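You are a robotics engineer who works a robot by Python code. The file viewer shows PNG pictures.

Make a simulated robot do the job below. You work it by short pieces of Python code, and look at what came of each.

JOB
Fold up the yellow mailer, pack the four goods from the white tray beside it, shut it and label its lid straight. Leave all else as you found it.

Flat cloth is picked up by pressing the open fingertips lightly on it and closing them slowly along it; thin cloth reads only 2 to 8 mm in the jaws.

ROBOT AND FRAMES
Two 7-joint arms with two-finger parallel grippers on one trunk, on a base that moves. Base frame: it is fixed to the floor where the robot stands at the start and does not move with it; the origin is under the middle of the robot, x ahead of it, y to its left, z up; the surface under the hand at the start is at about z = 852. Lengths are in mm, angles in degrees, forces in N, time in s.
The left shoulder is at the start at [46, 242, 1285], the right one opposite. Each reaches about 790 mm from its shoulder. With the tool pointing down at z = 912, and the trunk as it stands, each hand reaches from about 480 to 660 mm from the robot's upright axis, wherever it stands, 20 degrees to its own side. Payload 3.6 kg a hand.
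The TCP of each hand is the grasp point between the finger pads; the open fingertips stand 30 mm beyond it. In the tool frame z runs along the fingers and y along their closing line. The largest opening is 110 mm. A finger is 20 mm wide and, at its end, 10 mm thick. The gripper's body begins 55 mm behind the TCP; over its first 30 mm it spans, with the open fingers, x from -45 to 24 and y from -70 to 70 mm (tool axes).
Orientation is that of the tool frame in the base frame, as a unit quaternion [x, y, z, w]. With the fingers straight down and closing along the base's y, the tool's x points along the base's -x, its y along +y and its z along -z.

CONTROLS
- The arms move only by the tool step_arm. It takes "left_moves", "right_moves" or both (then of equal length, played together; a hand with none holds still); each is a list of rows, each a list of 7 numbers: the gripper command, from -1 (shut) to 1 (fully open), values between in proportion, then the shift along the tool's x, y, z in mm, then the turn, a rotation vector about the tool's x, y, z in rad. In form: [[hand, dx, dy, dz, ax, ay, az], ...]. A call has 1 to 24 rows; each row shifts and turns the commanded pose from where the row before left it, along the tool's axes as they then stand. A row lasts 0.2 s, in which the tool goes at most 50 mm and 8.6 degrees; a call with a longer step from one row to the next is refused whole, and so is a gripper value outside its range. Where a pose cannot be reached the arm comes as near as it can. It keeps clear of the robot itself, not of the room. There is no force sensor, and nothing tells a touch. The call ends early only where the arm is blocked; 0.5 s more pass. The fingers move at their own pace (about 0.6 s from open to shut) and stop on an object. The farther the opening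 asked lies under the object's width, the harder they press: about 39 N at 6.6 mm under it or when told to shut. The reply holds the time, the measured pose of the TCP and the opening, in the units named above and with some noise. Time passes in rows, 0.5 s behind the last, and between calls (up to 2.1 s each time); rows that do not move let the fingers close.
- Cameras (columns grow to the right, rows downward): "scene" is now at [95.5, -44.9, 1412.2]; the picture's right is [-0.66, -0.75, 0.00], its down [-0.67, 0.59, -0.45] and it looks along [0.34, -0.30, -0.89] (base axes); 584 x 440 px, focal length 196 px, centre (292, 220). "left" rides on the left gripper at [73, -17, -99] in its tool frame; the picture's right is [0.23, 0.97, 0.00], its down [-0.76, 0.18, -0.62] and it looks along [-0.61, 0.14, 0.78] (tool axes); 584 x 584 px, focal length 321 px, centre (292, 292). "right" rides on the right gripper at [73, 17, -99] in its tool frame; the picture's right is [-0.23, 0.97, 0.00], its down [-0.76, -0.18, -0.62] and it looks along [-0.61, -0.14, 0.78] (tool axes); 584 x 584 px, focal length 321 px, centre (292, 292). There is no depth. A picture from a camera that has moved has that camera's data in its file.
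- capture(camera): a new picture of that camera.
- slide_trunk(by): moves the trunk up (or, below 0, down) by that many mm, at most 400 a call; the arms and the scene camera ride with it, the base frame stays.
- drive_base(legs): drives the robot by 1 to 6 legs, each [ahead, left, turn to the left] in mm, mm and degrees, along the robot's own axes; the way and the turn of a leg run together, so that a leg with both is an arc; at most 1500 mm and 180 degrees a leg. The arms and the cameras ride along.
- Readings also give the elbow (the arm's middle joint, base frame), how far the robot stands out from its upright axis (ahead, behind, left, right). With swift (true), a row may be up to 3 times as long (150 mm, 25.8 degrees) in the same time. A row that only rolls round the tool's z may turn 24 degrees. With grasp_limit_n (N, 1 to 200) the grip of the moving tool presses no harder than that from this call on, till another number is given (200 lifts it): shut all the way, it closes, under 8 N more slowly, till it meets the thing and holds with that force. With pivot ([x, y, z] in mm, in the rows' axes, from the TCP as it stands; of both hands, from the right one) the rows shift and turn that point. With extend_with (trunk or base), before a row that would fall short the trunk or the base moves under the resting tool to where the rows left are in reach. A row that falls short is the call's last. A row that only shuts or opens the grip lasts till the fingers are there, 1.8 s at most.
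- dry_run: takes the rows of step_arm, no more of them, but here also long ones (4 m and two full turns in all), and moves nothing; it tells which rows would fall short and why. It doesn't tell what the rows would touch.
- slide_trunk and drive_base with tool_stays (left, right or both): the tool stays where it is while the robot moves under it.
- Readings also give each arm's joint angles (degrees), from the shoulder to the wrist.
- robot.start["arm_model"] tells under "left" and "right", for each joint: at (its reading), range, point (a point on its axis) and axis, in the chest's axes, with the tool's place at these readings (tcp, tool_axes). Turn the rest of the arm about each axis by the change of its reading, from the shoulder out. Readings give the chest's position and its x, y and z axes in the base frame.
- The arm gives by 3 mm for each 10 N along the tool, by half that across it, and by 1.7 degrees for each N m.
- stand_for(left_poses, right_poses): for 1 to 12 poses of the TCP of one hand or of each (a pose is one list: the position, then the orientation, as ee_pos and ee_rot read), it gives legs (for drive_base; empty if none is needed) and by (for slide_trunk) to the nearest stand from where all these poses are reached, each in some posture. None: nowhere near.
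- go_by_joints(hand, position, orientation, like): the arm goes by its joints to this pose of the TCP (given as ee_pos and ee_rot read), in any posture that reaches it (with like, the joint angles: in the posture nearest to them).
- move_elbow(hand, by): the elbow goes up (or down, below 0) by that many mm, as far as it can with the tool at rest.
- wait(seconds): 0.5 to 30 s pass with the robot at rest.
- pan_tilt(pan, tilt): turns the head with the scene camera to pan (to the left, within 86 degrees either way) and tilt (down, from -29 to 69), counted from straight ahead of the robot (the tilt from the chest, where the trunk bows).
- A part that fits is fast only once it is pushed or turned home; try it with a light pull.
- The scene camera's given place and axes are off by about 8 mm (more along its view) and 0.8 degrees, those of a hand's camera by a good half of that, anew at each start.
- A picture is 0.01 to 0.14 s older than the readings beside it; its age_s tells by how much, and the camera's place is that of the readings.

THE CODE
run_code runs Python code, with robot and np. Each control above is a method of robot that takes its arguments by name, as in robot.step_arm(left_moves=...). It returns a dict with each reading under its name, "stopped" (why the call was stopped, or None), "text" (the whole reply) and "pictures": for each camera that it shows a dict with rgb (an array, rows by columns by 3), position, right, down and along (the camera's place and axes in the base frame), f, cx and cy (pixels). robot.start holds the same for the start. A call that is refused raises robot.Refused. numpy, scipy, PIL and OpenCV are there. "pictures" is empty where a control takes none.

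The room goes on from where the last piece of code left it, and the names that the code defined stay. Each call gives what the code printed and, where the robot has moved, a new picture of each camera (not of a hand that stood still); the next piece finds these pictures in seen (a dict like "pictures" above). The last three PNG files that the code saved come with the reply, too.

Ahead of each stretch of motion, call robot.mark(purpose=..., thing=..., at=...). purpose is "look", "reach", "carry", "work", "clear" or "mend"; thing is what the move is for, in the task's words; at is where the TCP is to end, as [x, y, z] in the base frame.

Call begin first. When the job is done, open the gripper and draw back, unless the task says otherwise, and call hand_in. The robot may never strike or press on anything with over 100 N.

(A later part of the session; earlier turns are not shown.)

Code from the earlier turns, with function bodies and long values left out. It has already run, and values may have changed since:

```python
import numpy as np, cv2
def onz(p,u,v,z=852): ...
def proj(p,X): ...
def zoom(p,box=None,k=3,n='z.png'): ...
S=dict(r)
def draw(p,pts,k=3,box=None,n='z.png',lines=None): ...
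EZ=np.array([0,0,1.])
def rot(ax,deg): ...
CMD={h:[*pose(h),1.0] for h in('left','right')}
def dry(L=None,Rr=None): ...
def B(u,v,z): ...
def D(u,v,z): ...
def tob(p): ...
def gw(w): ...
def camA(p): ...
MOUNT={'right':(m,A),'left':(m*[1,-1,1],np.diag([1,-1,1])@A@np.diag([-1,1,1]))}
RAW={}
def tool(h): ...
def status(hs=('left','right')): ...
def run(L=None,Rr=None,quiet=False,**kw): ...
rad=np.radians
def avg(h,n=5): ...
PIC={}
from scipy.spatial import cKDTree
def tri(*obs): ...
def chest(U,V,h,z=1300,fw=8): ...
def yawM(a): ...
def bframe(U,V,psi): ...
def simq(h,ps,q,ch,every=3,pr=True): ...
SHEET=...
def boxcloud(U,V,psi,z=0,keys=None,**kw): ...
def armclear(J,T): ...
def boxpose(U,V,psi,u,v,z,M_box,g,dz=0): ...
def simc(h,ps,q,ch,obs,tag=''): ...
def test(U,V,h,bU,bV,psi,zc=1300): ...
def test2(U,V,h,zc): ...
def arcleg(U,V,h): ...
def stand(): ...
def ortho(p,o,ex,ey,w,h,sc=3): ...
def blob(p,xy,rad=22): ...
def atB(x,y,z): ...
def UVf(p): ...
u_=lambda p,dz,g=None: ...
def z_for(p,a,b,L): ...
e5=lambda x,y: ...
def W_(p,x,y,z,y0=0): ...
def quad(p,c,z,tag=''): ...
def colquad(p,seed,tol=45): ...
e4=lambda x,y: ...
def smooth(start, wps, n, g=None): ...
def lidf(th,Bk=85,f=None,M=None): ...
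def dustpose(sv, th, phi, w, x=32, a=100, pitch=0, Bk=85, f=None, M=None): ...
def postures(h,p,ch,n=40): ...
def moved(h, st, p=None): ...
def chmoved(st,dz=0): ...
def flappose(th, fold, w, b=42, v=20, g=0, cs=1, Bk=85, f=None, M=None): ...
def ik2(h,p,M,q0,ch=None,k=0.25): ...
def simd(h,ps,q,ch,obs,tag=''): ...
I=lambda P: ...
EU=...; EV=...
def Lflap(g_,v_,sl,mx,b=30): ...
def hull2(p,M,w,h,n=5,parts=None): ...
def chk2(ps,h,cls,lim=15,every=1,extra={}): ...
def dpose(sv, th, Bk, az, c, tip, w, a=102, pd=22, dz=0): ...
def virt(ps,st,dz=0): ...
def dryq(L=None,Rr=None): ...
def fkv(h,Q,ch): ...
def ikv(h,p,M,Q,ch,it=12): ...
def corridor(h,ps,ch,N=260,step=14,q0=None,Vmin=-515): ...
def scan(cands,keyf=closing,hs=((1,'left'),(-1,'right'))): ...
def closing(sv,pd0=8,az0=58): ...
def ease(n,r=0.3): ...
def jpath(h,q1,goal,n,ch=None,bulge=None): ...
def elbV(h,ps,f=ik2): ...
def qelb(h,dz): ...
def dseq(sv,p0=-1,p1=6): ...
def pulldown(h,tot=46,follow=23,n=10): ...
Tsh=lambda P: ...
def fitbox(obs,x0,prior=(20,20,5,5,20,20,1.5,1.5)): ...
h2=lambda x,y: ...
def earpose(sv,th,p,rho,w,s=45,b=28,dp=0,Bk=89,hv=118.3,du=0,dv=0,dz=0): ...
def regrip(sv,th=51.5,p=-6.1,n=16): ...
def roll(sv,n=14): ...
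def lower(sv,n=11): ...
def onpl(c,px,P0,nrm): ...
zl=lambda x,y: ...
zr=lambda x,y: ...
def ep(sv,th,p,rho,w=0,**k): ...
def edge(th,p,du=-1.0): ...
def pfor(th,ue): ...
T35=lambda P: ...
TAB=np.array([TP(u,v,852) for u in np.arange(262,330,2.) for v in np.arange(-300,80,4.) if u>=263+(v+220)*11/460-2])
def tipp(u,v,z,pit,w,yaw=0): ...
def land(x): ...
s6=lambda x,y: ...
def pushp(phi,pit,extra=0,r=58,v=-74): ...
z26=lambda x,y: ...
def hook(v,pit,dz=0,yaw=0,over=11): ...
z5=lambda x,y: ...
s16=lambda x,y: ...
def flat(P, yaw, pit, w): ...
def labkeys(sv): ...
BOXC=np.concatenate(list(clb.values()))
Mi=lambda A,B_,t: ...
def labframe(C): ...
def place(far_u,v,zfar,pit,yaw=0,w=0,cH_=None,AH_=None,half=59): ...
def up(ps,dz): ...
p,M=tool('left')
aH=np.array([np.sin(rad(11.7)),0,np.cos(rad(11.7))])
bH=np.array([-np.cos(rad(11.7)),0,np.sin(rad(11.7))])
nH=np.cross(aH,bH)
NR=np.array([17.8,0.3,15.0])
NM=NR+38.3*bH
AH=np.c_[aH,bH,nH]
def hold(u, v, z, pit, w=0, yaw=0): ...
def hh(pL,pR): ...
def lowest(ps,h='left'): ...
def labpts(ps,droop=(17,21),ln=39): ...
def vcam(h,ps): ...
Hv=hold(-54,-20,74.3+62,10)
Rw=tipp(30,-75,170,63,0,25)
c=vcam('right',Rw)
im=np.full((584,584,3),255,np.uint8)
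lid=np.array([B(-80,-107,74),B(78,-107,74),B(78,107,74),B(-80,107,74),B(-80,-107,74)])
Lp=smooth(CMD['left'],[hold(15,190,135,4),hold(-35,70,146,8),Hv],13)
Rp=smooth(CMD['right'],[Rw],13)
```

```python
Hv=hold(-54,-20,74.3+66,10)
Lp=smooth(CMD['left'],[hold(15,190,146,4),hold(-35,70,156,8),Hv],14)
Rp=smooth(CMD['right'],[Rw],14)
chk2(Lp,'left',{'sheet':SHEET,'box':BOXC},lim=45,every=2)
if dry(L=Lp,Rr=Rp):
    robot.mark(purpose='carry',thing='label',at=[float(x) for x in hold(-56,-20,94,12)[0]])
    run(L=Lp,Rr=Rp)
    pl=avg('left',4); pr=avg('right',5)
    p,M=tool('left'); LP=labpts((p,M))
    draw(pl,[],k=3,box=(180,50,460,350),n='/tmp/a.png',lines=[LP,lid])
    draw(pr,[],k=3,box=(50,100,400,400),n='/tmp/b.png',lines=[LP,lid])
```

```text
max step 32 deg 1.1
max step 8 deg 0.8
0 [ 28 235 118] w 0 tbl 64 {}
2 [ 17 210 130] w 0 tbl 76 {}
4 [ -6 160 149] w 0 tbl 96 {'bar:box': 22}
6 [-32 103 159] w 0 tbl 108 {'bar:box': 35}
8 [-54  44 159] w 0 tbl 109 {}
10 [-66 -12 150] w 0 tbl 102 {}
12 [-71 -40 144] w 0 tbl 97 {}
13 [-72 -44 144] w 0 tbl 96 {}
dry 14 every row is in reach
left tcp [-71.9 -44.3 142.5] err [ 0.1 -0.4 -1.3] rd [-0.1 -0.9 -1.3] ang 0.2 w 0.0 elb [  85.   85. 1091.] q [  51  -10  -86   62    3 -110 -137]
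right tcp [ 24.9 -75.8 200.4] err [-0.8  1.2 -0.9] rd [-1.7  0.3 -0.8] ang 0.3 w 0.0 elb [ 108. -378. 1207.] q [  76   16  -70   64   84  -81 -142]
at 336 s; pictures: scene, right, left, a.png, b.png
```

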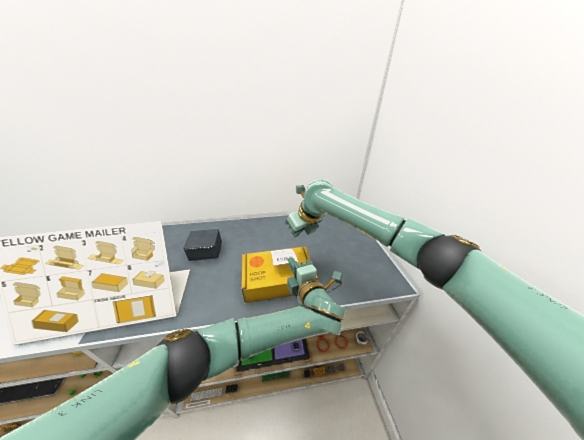

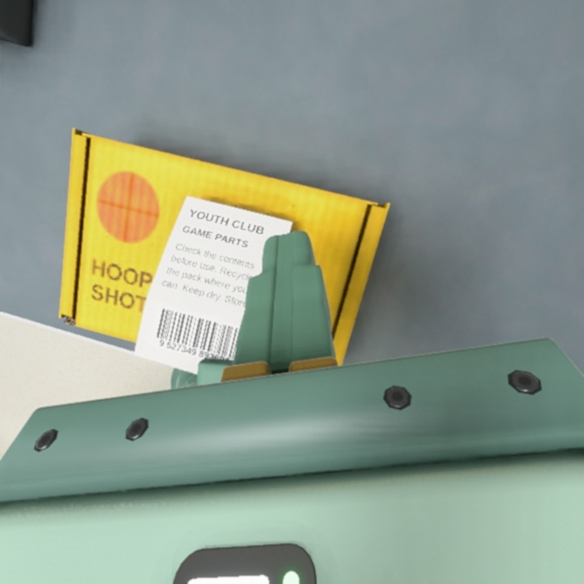

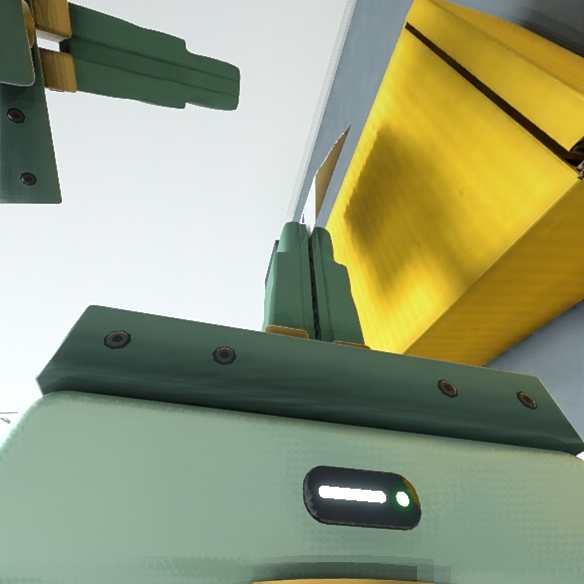

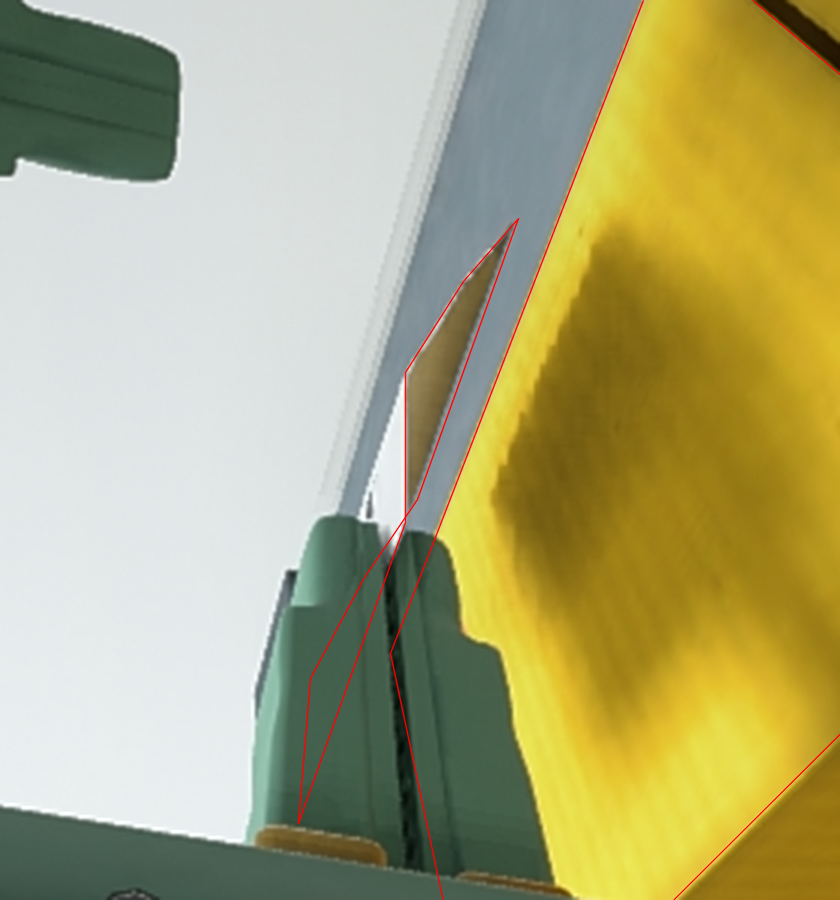

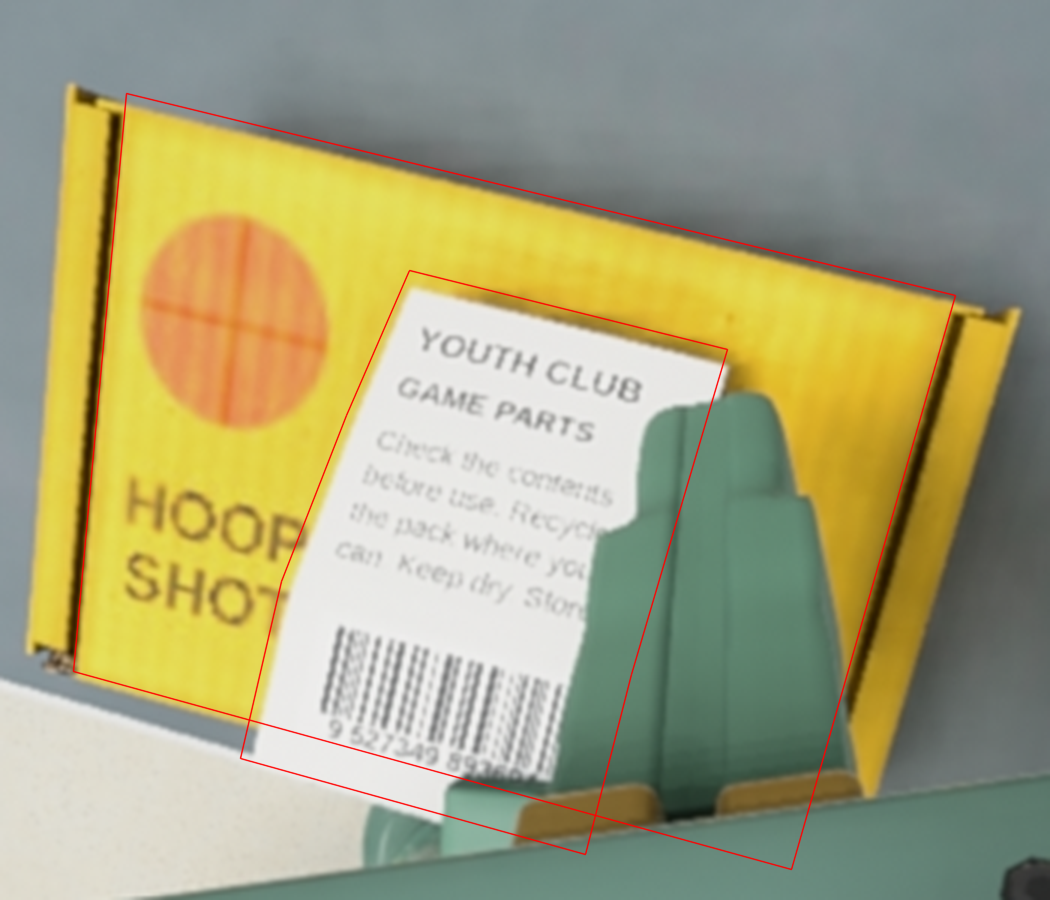

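```python
from scipy.ndimage import map_coordinates, gaussian_filter
def edge(pic,P0,P1,z,ch,sgn,wid=7,n=25):
    # sub-pixel edge near the 3D line P0-P1, put on the height z (above the table); ch = colour weights
    im=gaussian_filter(pic['rgb'].astype(float)@np.array(ch),0.6); a,b=proj(pic,P0),proj(pic,P1); t=(b-a)/np.linalg.norm(b-a); nn=np.array([-t[1],t[0]]); out=[]
    s=np.arange(-wid,wid,0.1)
    for f in np.linspace(0,1,n):
        c=a+(b-a)*f; xy=c[None]+s[:,None]*nn; v=map_coordinates(im,[xy[:,1],xy[:,0]],order=3,mode='nearest'); g=np.gradient(v)
        g=np.abs(g) if sgn==0 else g*sgn
        i=np.argmax(g); zz=z if np.isscalar(z) else z[0]+(z[1]-z[0])*f
        out.append(tob(onz(pic,*xy[i],852.2+zz)))
    return np.array(out)
def fitv(E,nm):  # edge along v
    k=np.polyfit(E[:,1],E[:,0],1); print(nm,'u at v=-20: %.1f'%np.polyval(k,-20),'yaw %.2f'%(-np.degrees(np.arctan(k[0]))),'rms %.2f'%np.std(E[:,0]-np.polyval(k,E[:,1])))
def fitu(E,nm):
    k=np.polyfit(E[:,0],E[:,1],1); print(nm,'v mean: %.1f'%E[:,1].mean(),'yaw %.2f'%(np.degrees(np.arctan(k[0]))),'rms %.2f'%np.std(E[:,1]-np.polyval(k,E[:,0])))
YB=(1,0,-1); BL=(0,0,1)
fitv(edge(pr,B(76,-100,74),B(76,100,74),74.3,YB,0),'lid far')
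fitv(edge(pr,B(-81,68,74),B(-81,102,74),74.3,YB,0),'lid front')
fitu(edge(pr,B(-70,125,74),B(65,125,74),72,YB,0),'left side')
fitu(edge(pr,B(-35,-126,74),B(65,-126,74),72,YB,0),'right side')
Lb=np.array([tob(x) for x in LP]); print(Lb.round(1))
fitv(edge(pr,B(49,-50,Lb[3,2]),B(49,14,Lb[3,2]),Lb[3,2]+1,BL,0),'label far')
fitu(edge(pr,B(-38,17.3,137),B(-20,17.3,133.5),(136,133),BL,0),'label left near')
fitu(edge(pr,B(-12,17.3,130),B(45,17.3,100),(130,100),BL,0),'label left far')
Xp,res=tri((pl,514/3+180,221/3+50),(pr,729/3+50,367/3+100)); print(tob(Xp),res)
```

```text
lid far u at v=-20: 76.1 yaw 0.28 rms 0.07
lid front u at v=-20: -81.2 yaw 0.17 rms 0.05
left side v mean: 124.0 yaw 0.30 rms 0.11
right side v mean: -123.1 yaw 0.14 rms 0.05
[[-53.9 -58.7 139. ]
 [-15.5 -58.7 132.3]
 [ 19.3 -58.6 114.6]
 [ 52.7 -58.6  94.5]
 [ 52.7  18.   94.7]
 [ 19.3  18.  114.8]
 [-15.5  17.9 132.5]
 [-53.9  17.9 139.2]
 [-53.9 -58.7 139. ]]
label far u at v=-20: 49.5 yaw 0.23 rms 0.08
label left near v mean: 16.2 yaw 1.01 rms 0.08
label left far v mean: 16.7 yaw 0.08 rms 0.22
[ 48.79989122 -59.7554762   96.72034565] [0.4 0.4]
at 336 s; pictures: none, as the robot has not moved
```

```python
z0=74.3+1.3
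Lp=smooth(CMD['left'],[hold(-49.5,-18.6,z0+46,10),hold(-54,-18.6,z0+30,11),hold(-56.2,-18.6,z0+20,12)],9)
Rp=smooth(CMD['right'],[tipp(36,-35,135,65,0,25),tipp(35,-20,98,65,0,25)],9)
print([hh(a,b)[0] for a,b in zip(Lp[-4:],Rp[-4:])],lowest(Lp[-1]))
print([np.round(tob(q[0]+q[1]@NM)).tolist() for q in Lp])
if dry(L=Lp,Rr=Rp):
    run(L=Lp,Rr=Rp)
    pl=avg('left',4); pr=avg('right',5)
    tgt=np.array([B(-59.5,-57.5,74.5),B(54.5,-57.5,74.5),B(54.5,18.5,74.5),B(-59.5,18.5,74.5),B(-59.5,-57.5,74.5)])
    draw(pl,[],k=3,box=(200,50,480,350),n='/tmp/a.png',lines=[tgt])
    draw(pr,[],k=2.2,box=(50,50,520,430),n='/tmp/b.png',lines=[tgt])
```

```text
max step 7 deg 0.6
max step 15 deg 0.6
[('f-|bar', 65), ('f-|bar', 60), ('f-|bar', 56), ('f-|bar', 55)] 78.7
[[-53.0, -20.0, 139.0], [-52.0, -20.0, 135.0], [-50.0, -19.0, 129.0], [-49.0, -19.0, 122.0], [-51.0, -19.0, 115.0], [-53.0, -19.0, 107.0], [-55.0, -19.0, 101.0], [-56.0, -19.0, 97.0], [-56.0, -19.0, 96.0]]
dry 9 every row is in reach
left tcp [-75.8 -42.9  98.4] err [-1.8 -0.3 -1.3] rd [-2.  -1.6  0.3] ang 0.3 w 0.0 elb [  72.   74. 1086.] q [  49  -13  -89   54    2 -105 -134]
right tcp [ 30.6 -20.2 128.6] err [-1.1  1.3 -0.9] rd [-1.2  1.2 -0.2] ang 0.2 w 0.0 elb [ 116. -303. 1189.] q [  72    2  -72   46   78  -72 -148]
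at 338 s; pictures: scene, right, left, a.png, b.png
```

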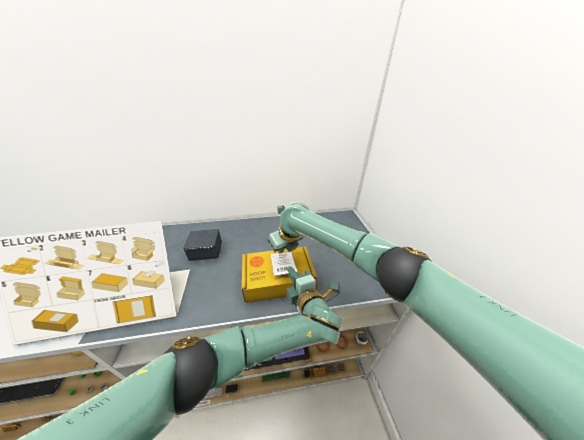

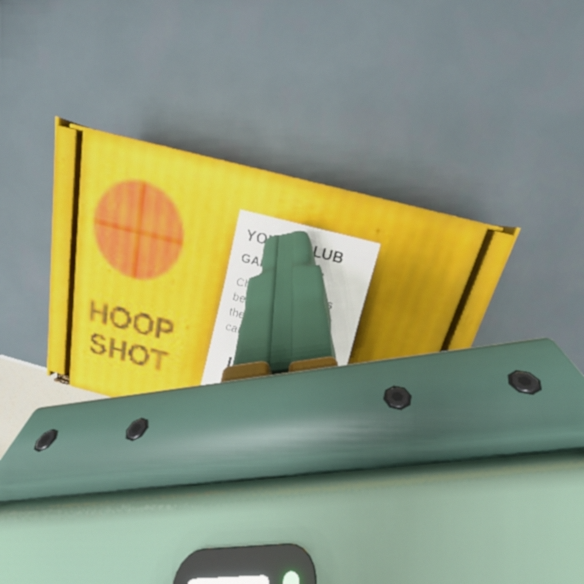

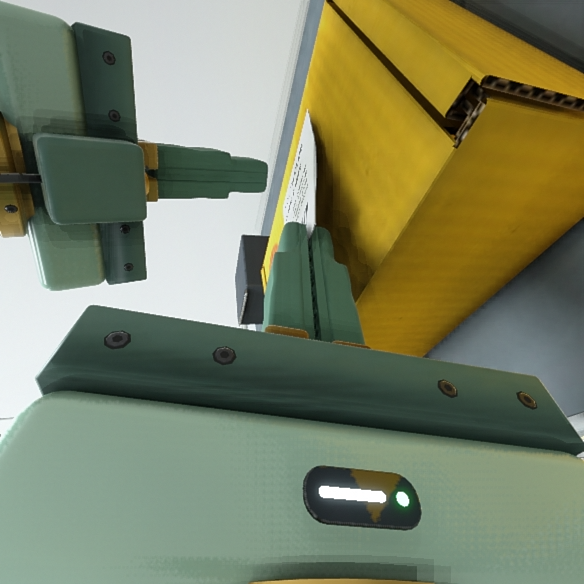

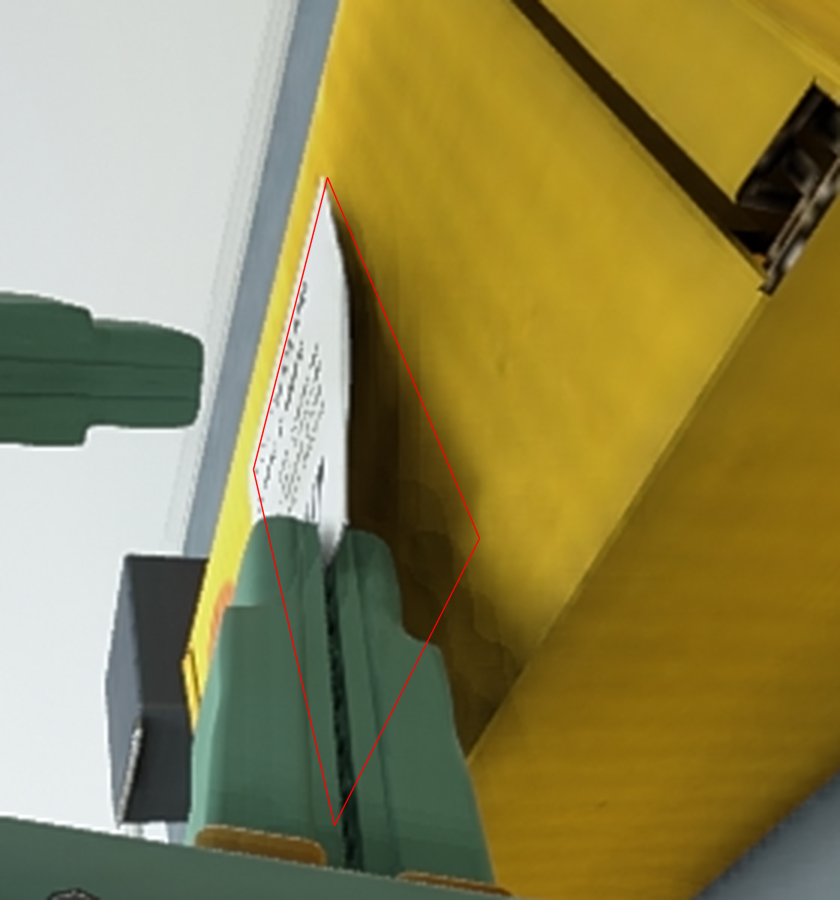

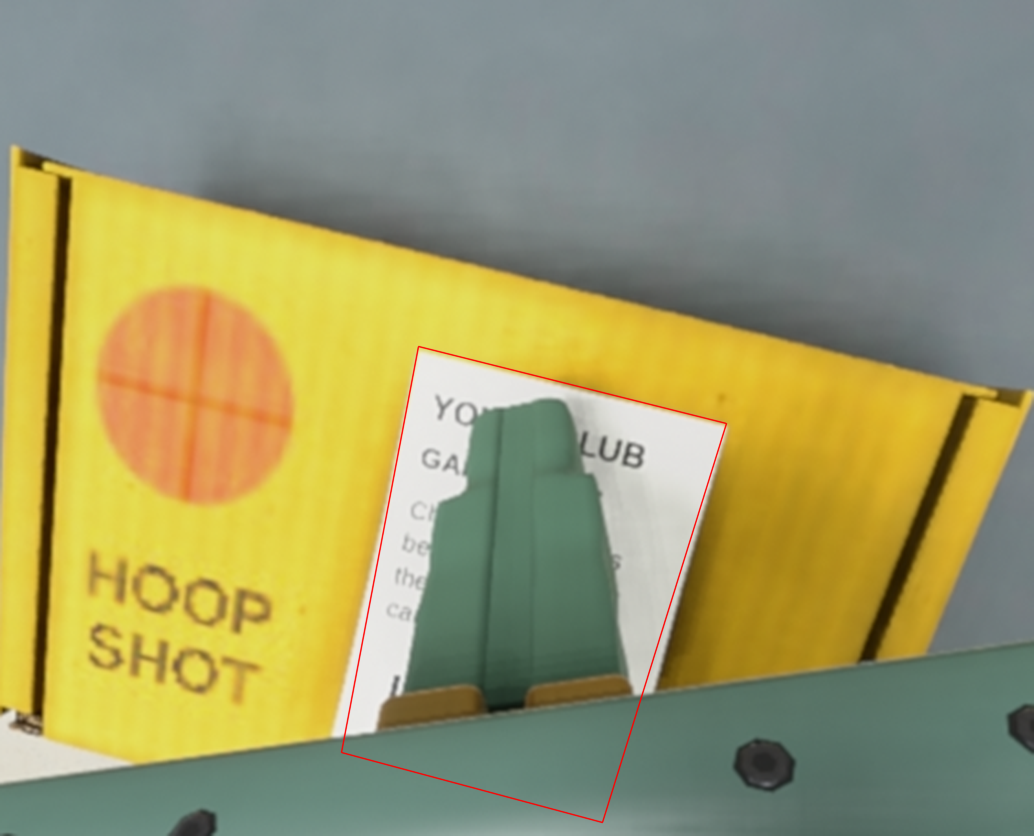

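```python
Rp=[tipp(36,-21,z,65,0,25) for z in (90,81,75,71.8,71.3)]
if dry(Rr=Rp):
    robot.mark(purpose='work',thing='label',at=[float(x) for x in Rp[-1][0]])
    run(Rr=Rp)
    pl=avg('left',4); pr=avg('right',4)
    draw(pl,[],k=3,box=(200,50,480,350),n='/tmp/a.png',lines=[tgt])
    draw(pr,[],k=2.2,box=(50,50,520,430),n='/tmp/b.png',lines=[tgt])
    status(['left'])
```

```text
dry 5 every row is in reach
right tcp [ 31.4 -21.1 107.1] err [-1.3  1.4  4.4] rd [-1.7  1.7  4.3] ang 0.2 w 0.0 elb [ 113. -292. 1179.] q [  71    0  -72   41   77  -68 -152]
left tcp [-75.3 -42.4  97.7] err [-1.2  0.1 -2. ] rd [-0.2 -1.9  1. ] ang 0.3 w 0.0 elb [  75.   71. 1086.] q [  49  -13  -89   54    2 -104 -134]
at 339 s; pictures: scene, right, a.png, b.png
```

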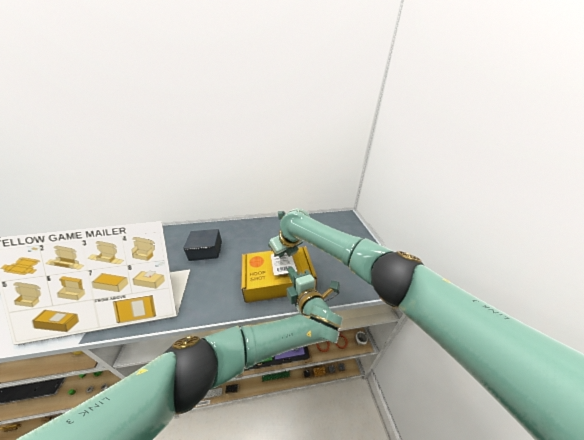

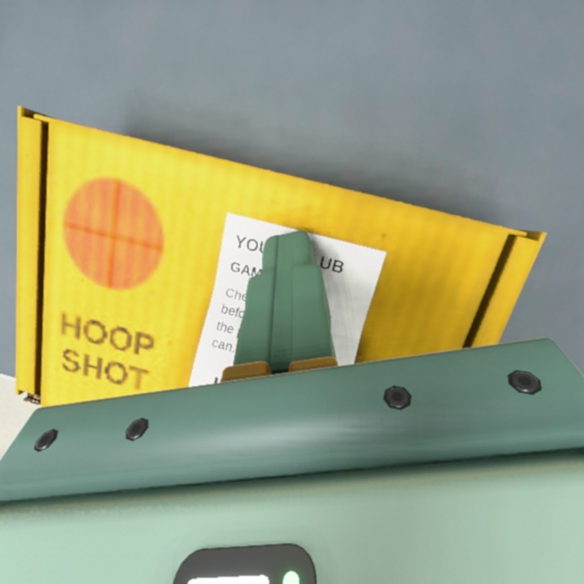

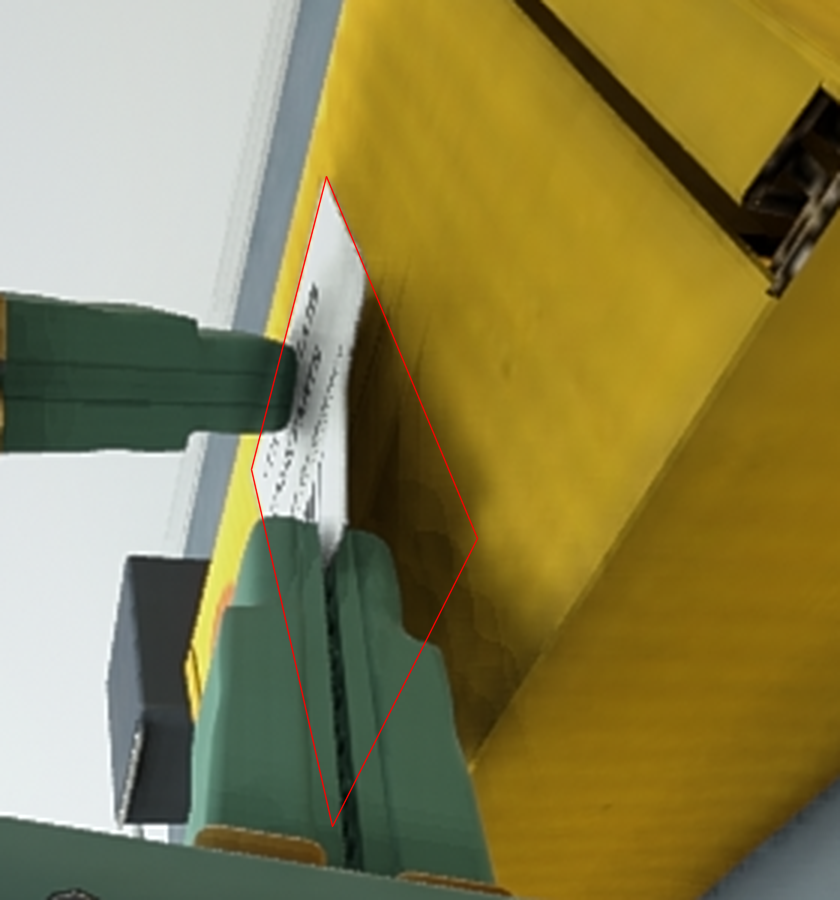

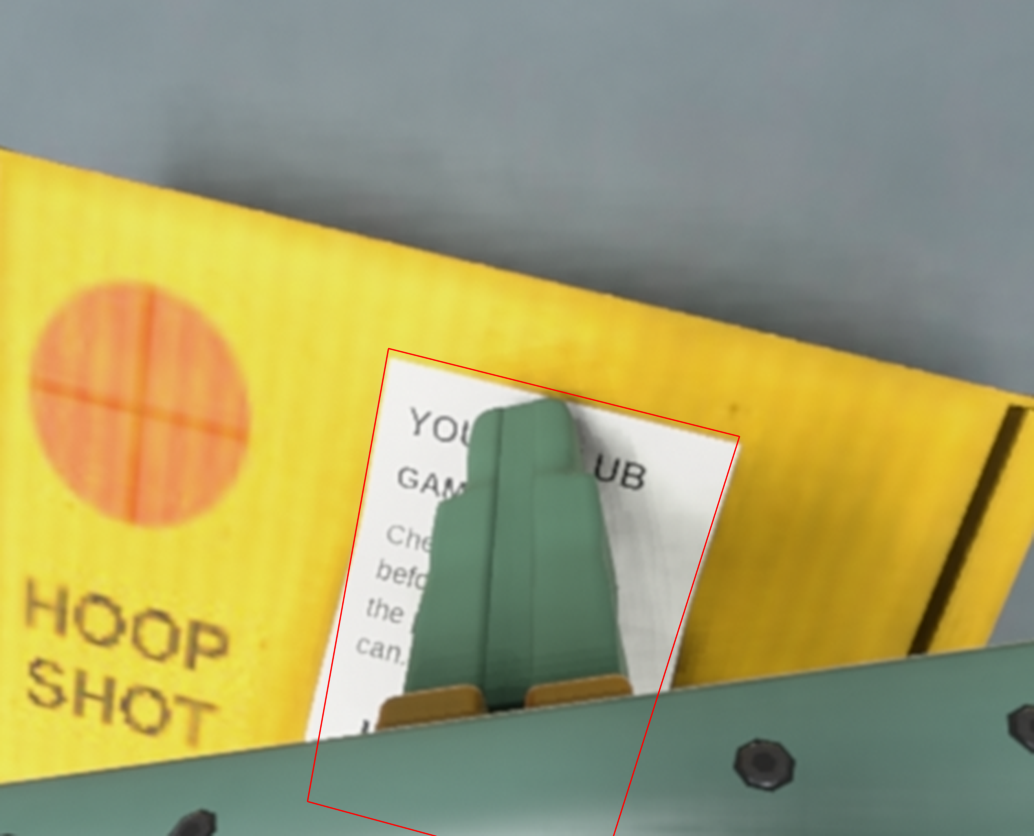

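```python
def preview(h,ps,other,n):
    c=vcam(h,ps); im=np.full((584,584,3),255,np.uint8); o='left' if h=='right' else 'right'
    for P,col in ((np.concatenate(list(hull2(other[0],other[1],(other[2]+1)*55,o,n=3).values())),(0,0,200)),(np.concatenate(list(hull2(ps[0],ps[1],(ps[2]+1)*55,h,n=2).values())[:3]),(0,160,0))):
        ok=(P-c['position'])@c['along']>10
        for x in proj(c,P[ok]): 
            if abs(x).max()<2000: cv2.circle(im,(int(x[0]),int(x[1])),1,col,-1)
    c['rgb']=im; draw(c,[],k=1.2,n=n,lines=[lid,tgt])
Le=hold(-140,60,122,12,w=60,yaw=-22)
rn=tipp(-42,-21,74,65,0,25)
print(hh(Le,rn)); preview('left',Le,rn,'/tmp/a.png')
L0=hold(-56.2,-18.6,z0+23.5,12,w=9)
Lp=[L0,L0]+smooth(L0,[hold(-72,-18.6,z0+25,12,w=9),hold(-100,-10,z0+31,12,w=20,yaw=-4),Le],10)
print([lowest(q) if tob(q[0]+30*q[1][:,2])[0]>-75 else None for q in Lp])
chk2(Lp,'left',{'sheet':SHEET,'box':BOXC},lim=30,every=2)
simd('left',Lp,S['left_joint angles'],None,{'tab':TAB,'sheet':SHEET}); dry(L=Lp)
```

```text
[('f-|bar', 24), ('f-|wr', 53), ('f-|f-', 67)]
camA check [0. 0. 0.]
max step 20 deg 3.9
[np.float64(77.8), np.float64(77.8), np.float64(78.0), np.float64(79.0), np.float64(83.9), None, None, None, None, None, None, None]
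0 [-74 -43 103] w 9 tbl 58 {'f+:box': 4, 'f-:box': 27}
2 [-77 -43 103] w 9 tbl 58 {'f+:box': 4, 'f-:box': 27}
4 [-104  -40  107] w 14 tbl 79 {'f+:box': 10}
6 [-135  -19  115] w 30 tbl 80 {}
8 [-155   15  122] w 47 tbl 83 {}
10 [-164   41  126] w 59 tbl 81 {}
11 [-165   45  126] w 60 tbl 81 {}
 12 e 0.1 q [  48  -12 -106   55    3 -116 -134] [  55   19  -89  108    6 -105 -133] dq 9.0 end [  55   19 -106  108    4 -112 -133] elb [ 109  244 1099] {'tab': [98, 58], 'sheet': [251, 289]}
dry 12 every row is in reach
at 339 s; pictures: scene, a.png
```

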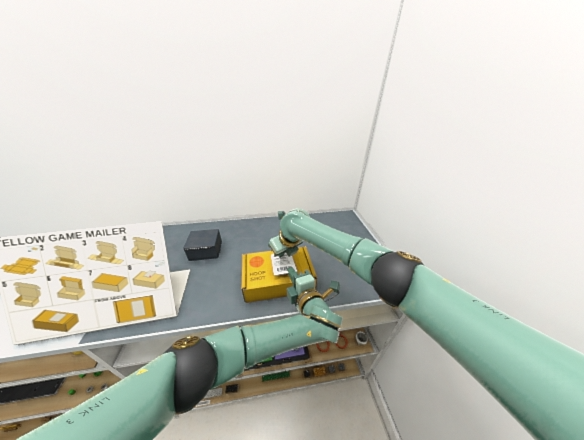

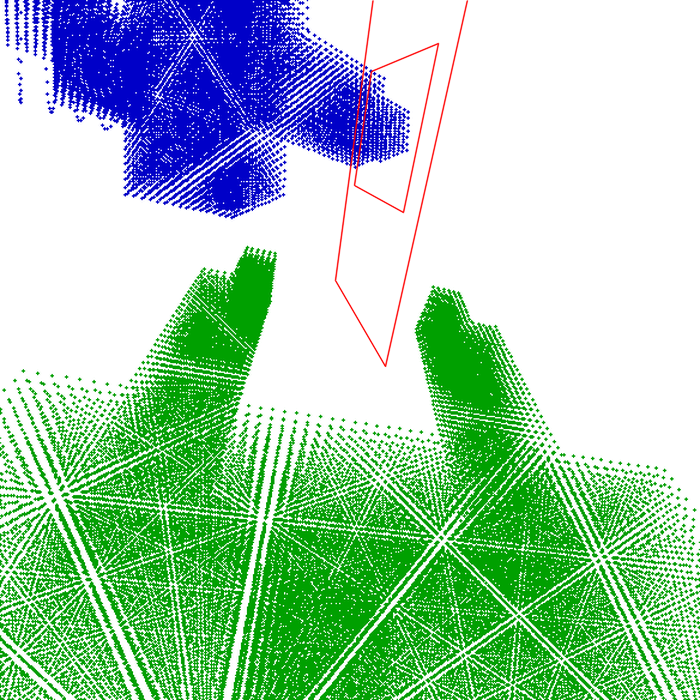

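```python
Le=hold(-155,68,120,12,w=64,yaw=-22)
Lp=[L0,L0]+smooth(L0,[hold(-72,-18.6,z0+25,12,w=9),hold(-100,-10,z0+31,12,w=20,yaw=-4),Le],11)
print(hh(Le,rn))
if dry(L=Lp):
    robot.mark(purpose='clear',thing='label',at=[float(x) for x in Le[0]])
    run(L=Lp)
    pl=avg('left',4); pr=avg('right',4)
    draw(pl,[],k=3.5,box=(200,0,440,260),n='/tmp/a.png',lines=[tgt])
    draw(pr,[],k=2.2,box=(50,50,520,430),n='/tmp/b.png',lines=[tgt])
    status(['right'])
```

```text
max step 20 deg 3.4
[('f-|bar', 39), ('f-|wr', 66), ('f+|bar', 82)]
dry 13 every row is in reach
left tcp [-179.9   51.4  124. ] err [ 0.6 -1.1 -0.1] rd [ 0.2 -1.9  0.1] ang 0.2 w 64.2 elb [  86.  257. 1077.] q [  48   22 -100  110   -3 -110 -139]
right tcp [ 31.5 -21.  107.1] err [-1.2  1.6  4.4] rd [-1.6  1.8  4.3] ang 0.2 w 0.0 elb [ 113. -292. 1179.] q [  71    0  -72   41   77  -68 -152]
at 343 s; pictures: scene, left, a.png, b.png
```

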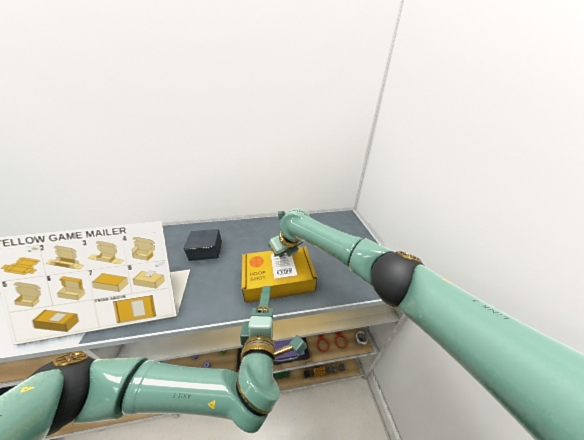

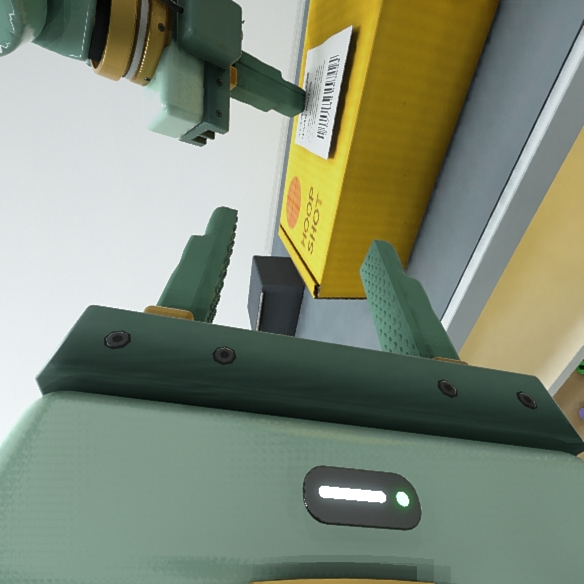

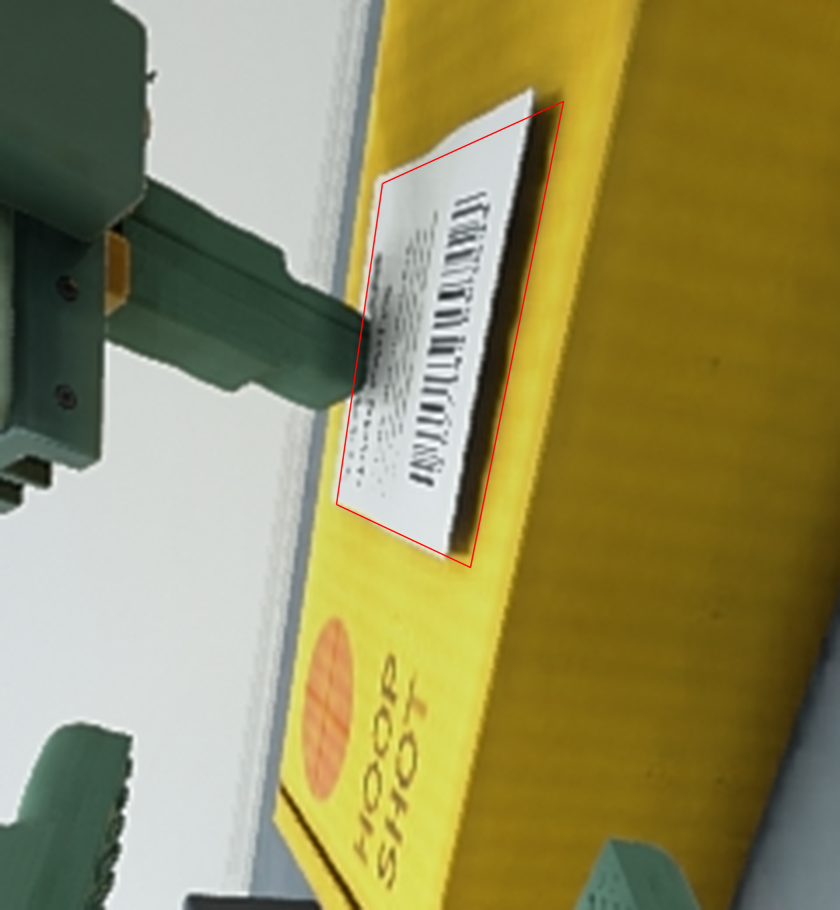

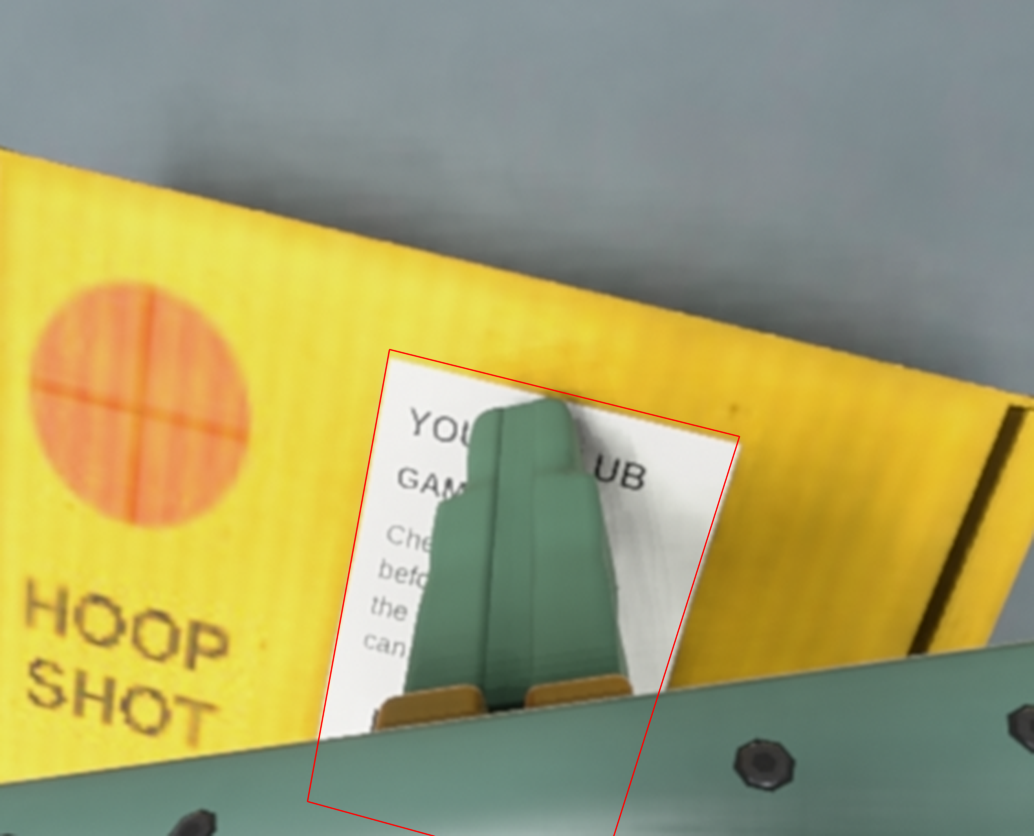

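```python
Rp=[tipp(36,-21,77,65,0,25),tipp(30,-21,84,65,0,25),tipp(14,-21,87,66,0,25),tipp(1,-21,84,67,0,25),tipp(-2,-21,77,67,0,25),tipp(-2,-21,72.5,67,0,25),tipp(-2,-21,71,67,0,25)]
if dry(Rr=Rp):
    robot.mark(purpose='work',thing='label',at=[float(x) for x in Rp[-1][0]])
    run(Rr=Rp)
    pl=avg('left',4); pr=avg('right',4)
    draw(pl,[],k=5,box=(250,0,400,180),n='/tmp/a.png',lines=[])
    draw(pr,[],k=2.2,box=(50,20,520,400),n='/tmp/b.png',lines=[tgt])
```

```text
dry 7 every row is in reach
right tcp [ -5.  -20.4 107.1] err [-0.7  1.7  4.6] rd [-0.6  1.7  5. ] ang 0.4 w 0.0 elb [ 105. -333. 1165.] q [  68    8  -74   58   76  -76 -139]
at 345 s; pictures: scene, right, a.png, b.png
```

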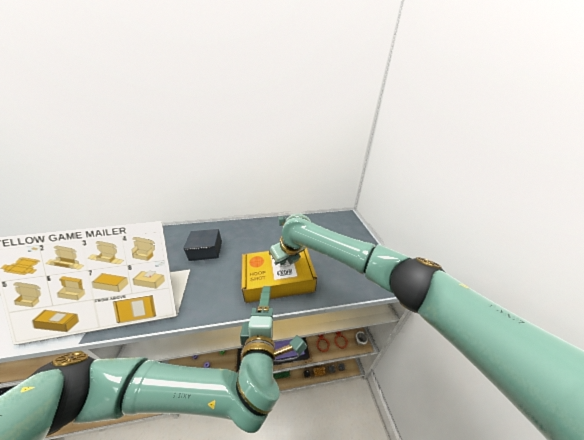

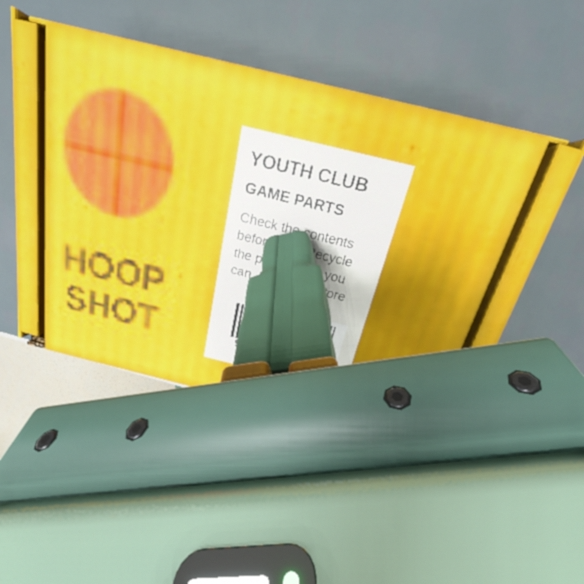

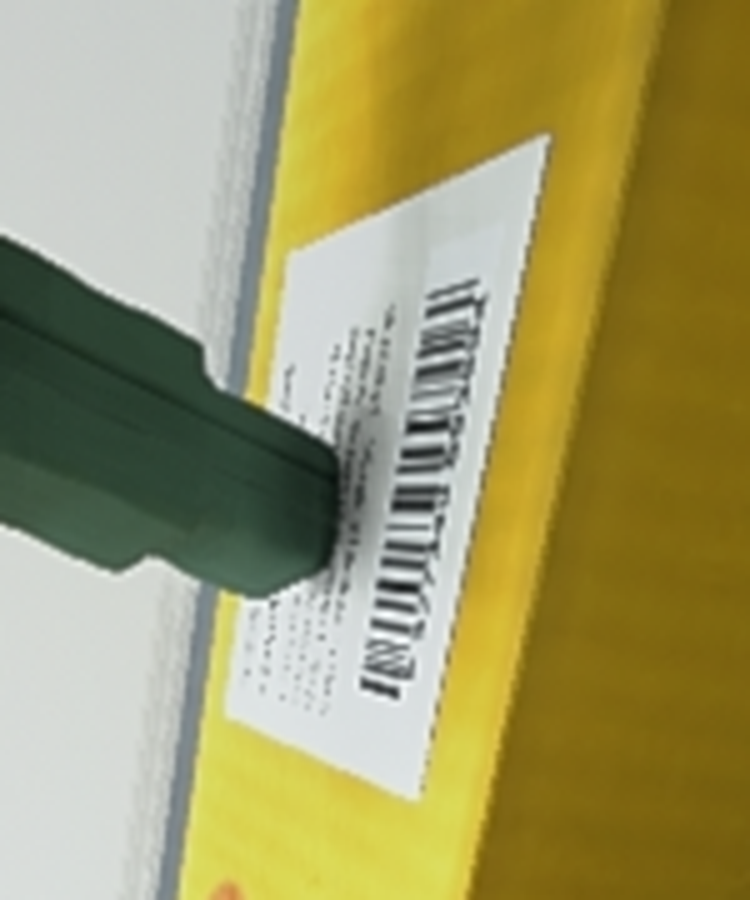

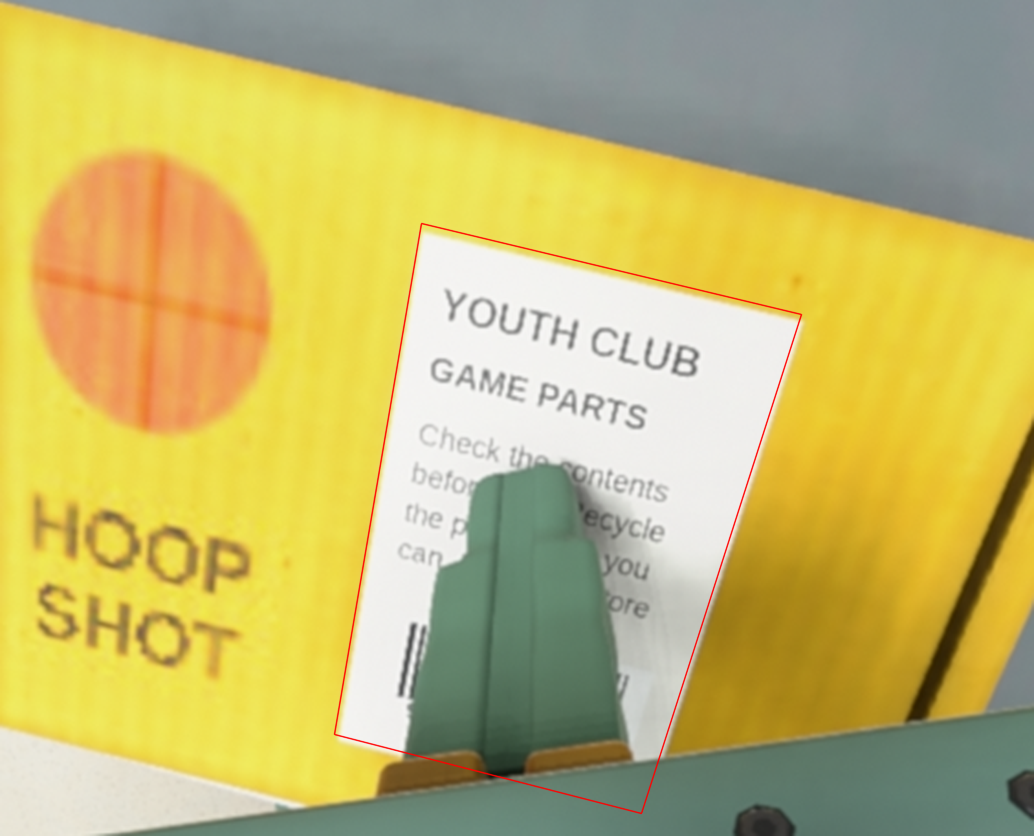

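```python
Rp=[tipp(-2,-21,77,67,0,25),tipp(-8,-21,84,67,0,25),tipp(-24,-21,87,68,0,25),tipp(-39,-21,84,69,0,25),tipp(-42,-21,77,69,0,25),tipp(-42,-21,72.5,69,0,25),tipp(-42,-21,71,69,0,25)]
print(hh(CMD['left'],Rp[-1]))
if dry(Rr=Rp):
    robot.mark(purpose='work',thing='label',at=[float(x) for x in Rp[-1][0]])
    run(Rr=Rp)
    pl=avg('left',4); pr=avg('right',5)
    draw(pl,[],k=5,box=(250,0,400,180),n='/tmp/a.png',lines=[])
    draw(pr,[],k=2.2,box=(50,0,520,380),n='/tmp/b.png',lines=[tgt])
```

```text
[('f-|bar', 42), ('f-|wr', 68), ('f+|bar', 85)]
dry 7 every row is in reach
right tcp [-44.8 -20.3 108.4] err [-1.6  1.3  5.8] rd [-1.5  2.4  4.4] ang 0.4 w 0.0 elb [  95. -361. 1163.] q [  67   13  -77   71   77  -81 -130]
at 346 s; pictures: scene, right, a.png, b.png
```

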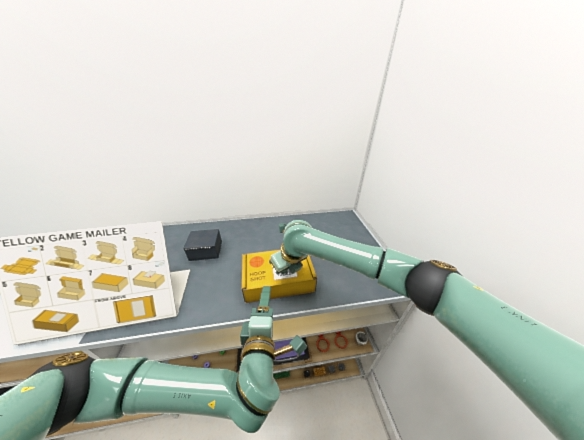

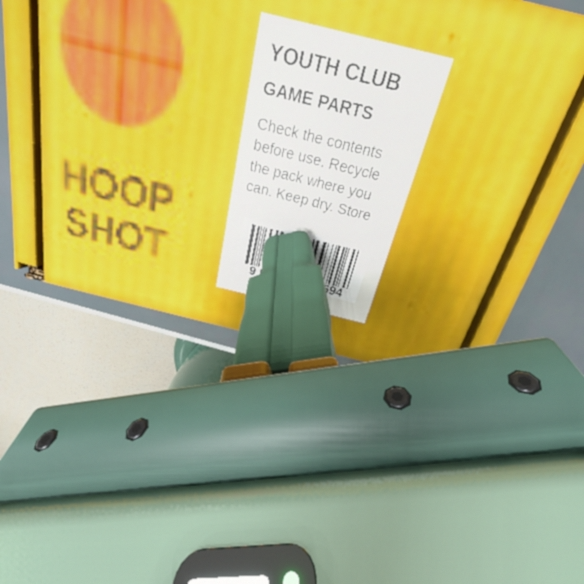

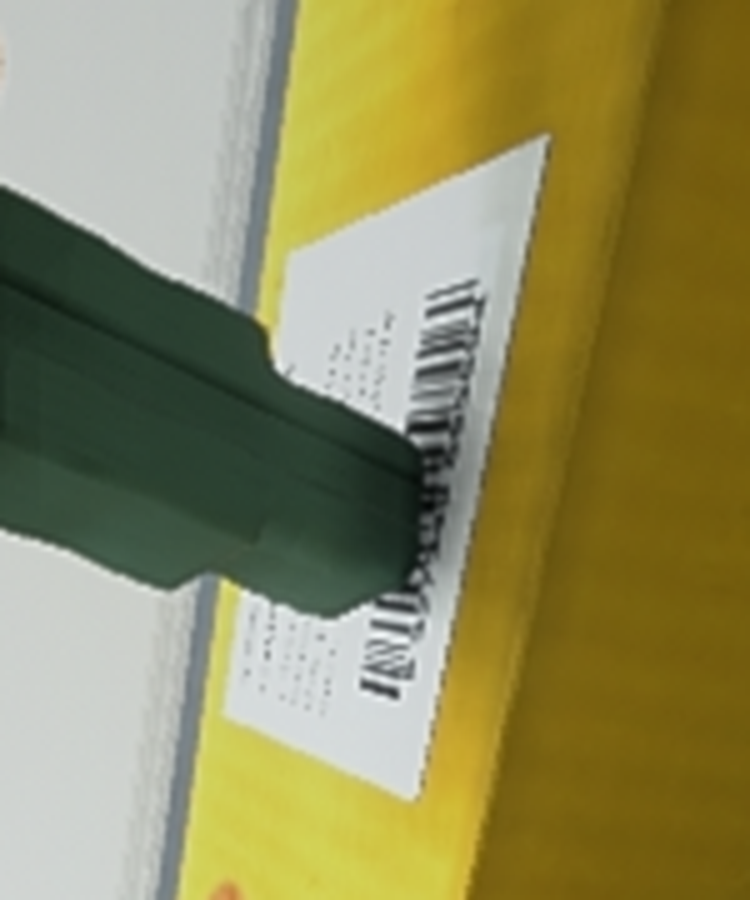

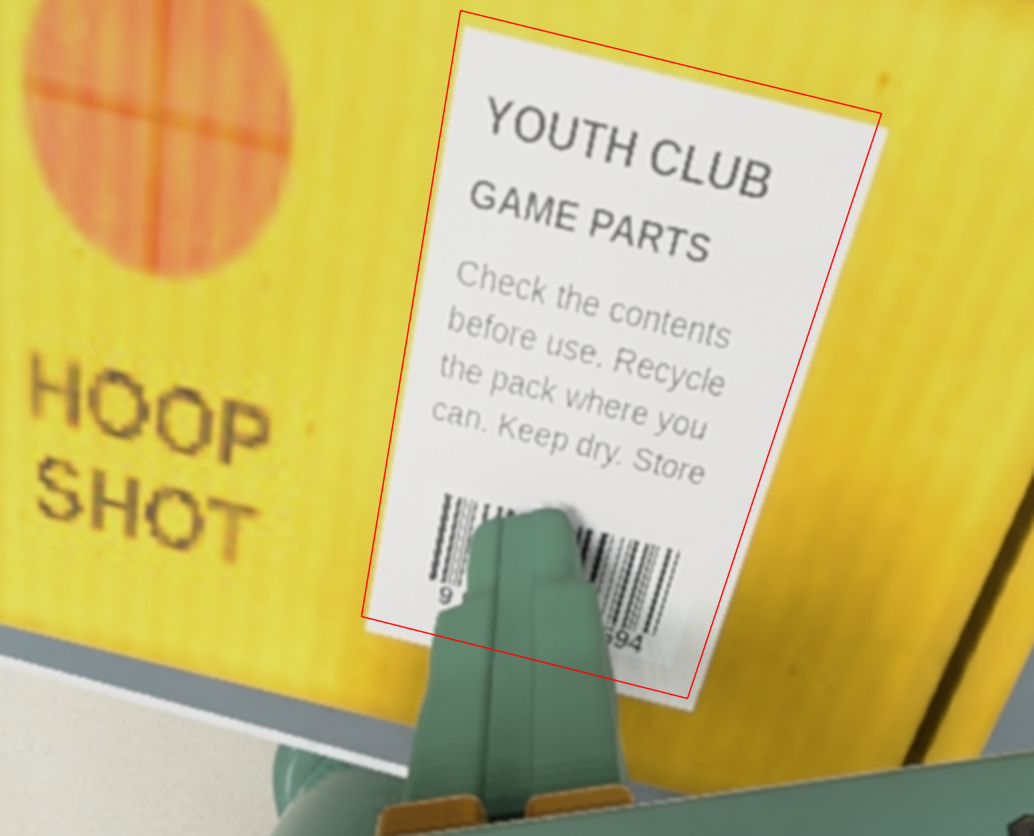

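```python
plb=pl
Rp=[tipp(-42,-21,75.2,69,0,25),tipp(-45,-21,75.3,69,0,25),tipp(-49,-21,75.3,69,0,25),tipp(-53,-21,75.3,69,0,25)]
if dry(Rr=Rp):
    robot.mark(purpose='work',thing='label',at=[float(x) for x in Rp[-1][0]])
    run(Rr=Rp)
    pl=avg('left',4); pr=avg('right',5)
    draw(pl,[],k=5,box=(250,0,400,180),n='/tmp/a.png',lines=[])
    draw(pr,[],k=2.2,box=(50,0,520,380),n='/tmp/b.png',lines=[tgt])
```

```text
dry 4 every row is in reach
right tcp [-54.1 -20.2 106.5] err [ 0.2  1.4 -0.4] rd [0.1 2.2 0.3] ang 0.3 w 0.0 elb [  94. -367. 1158.] q [  67   14  -78   75   77  -82 -127]
at 347 s; pictures: scene, right, a.png, b.png
```

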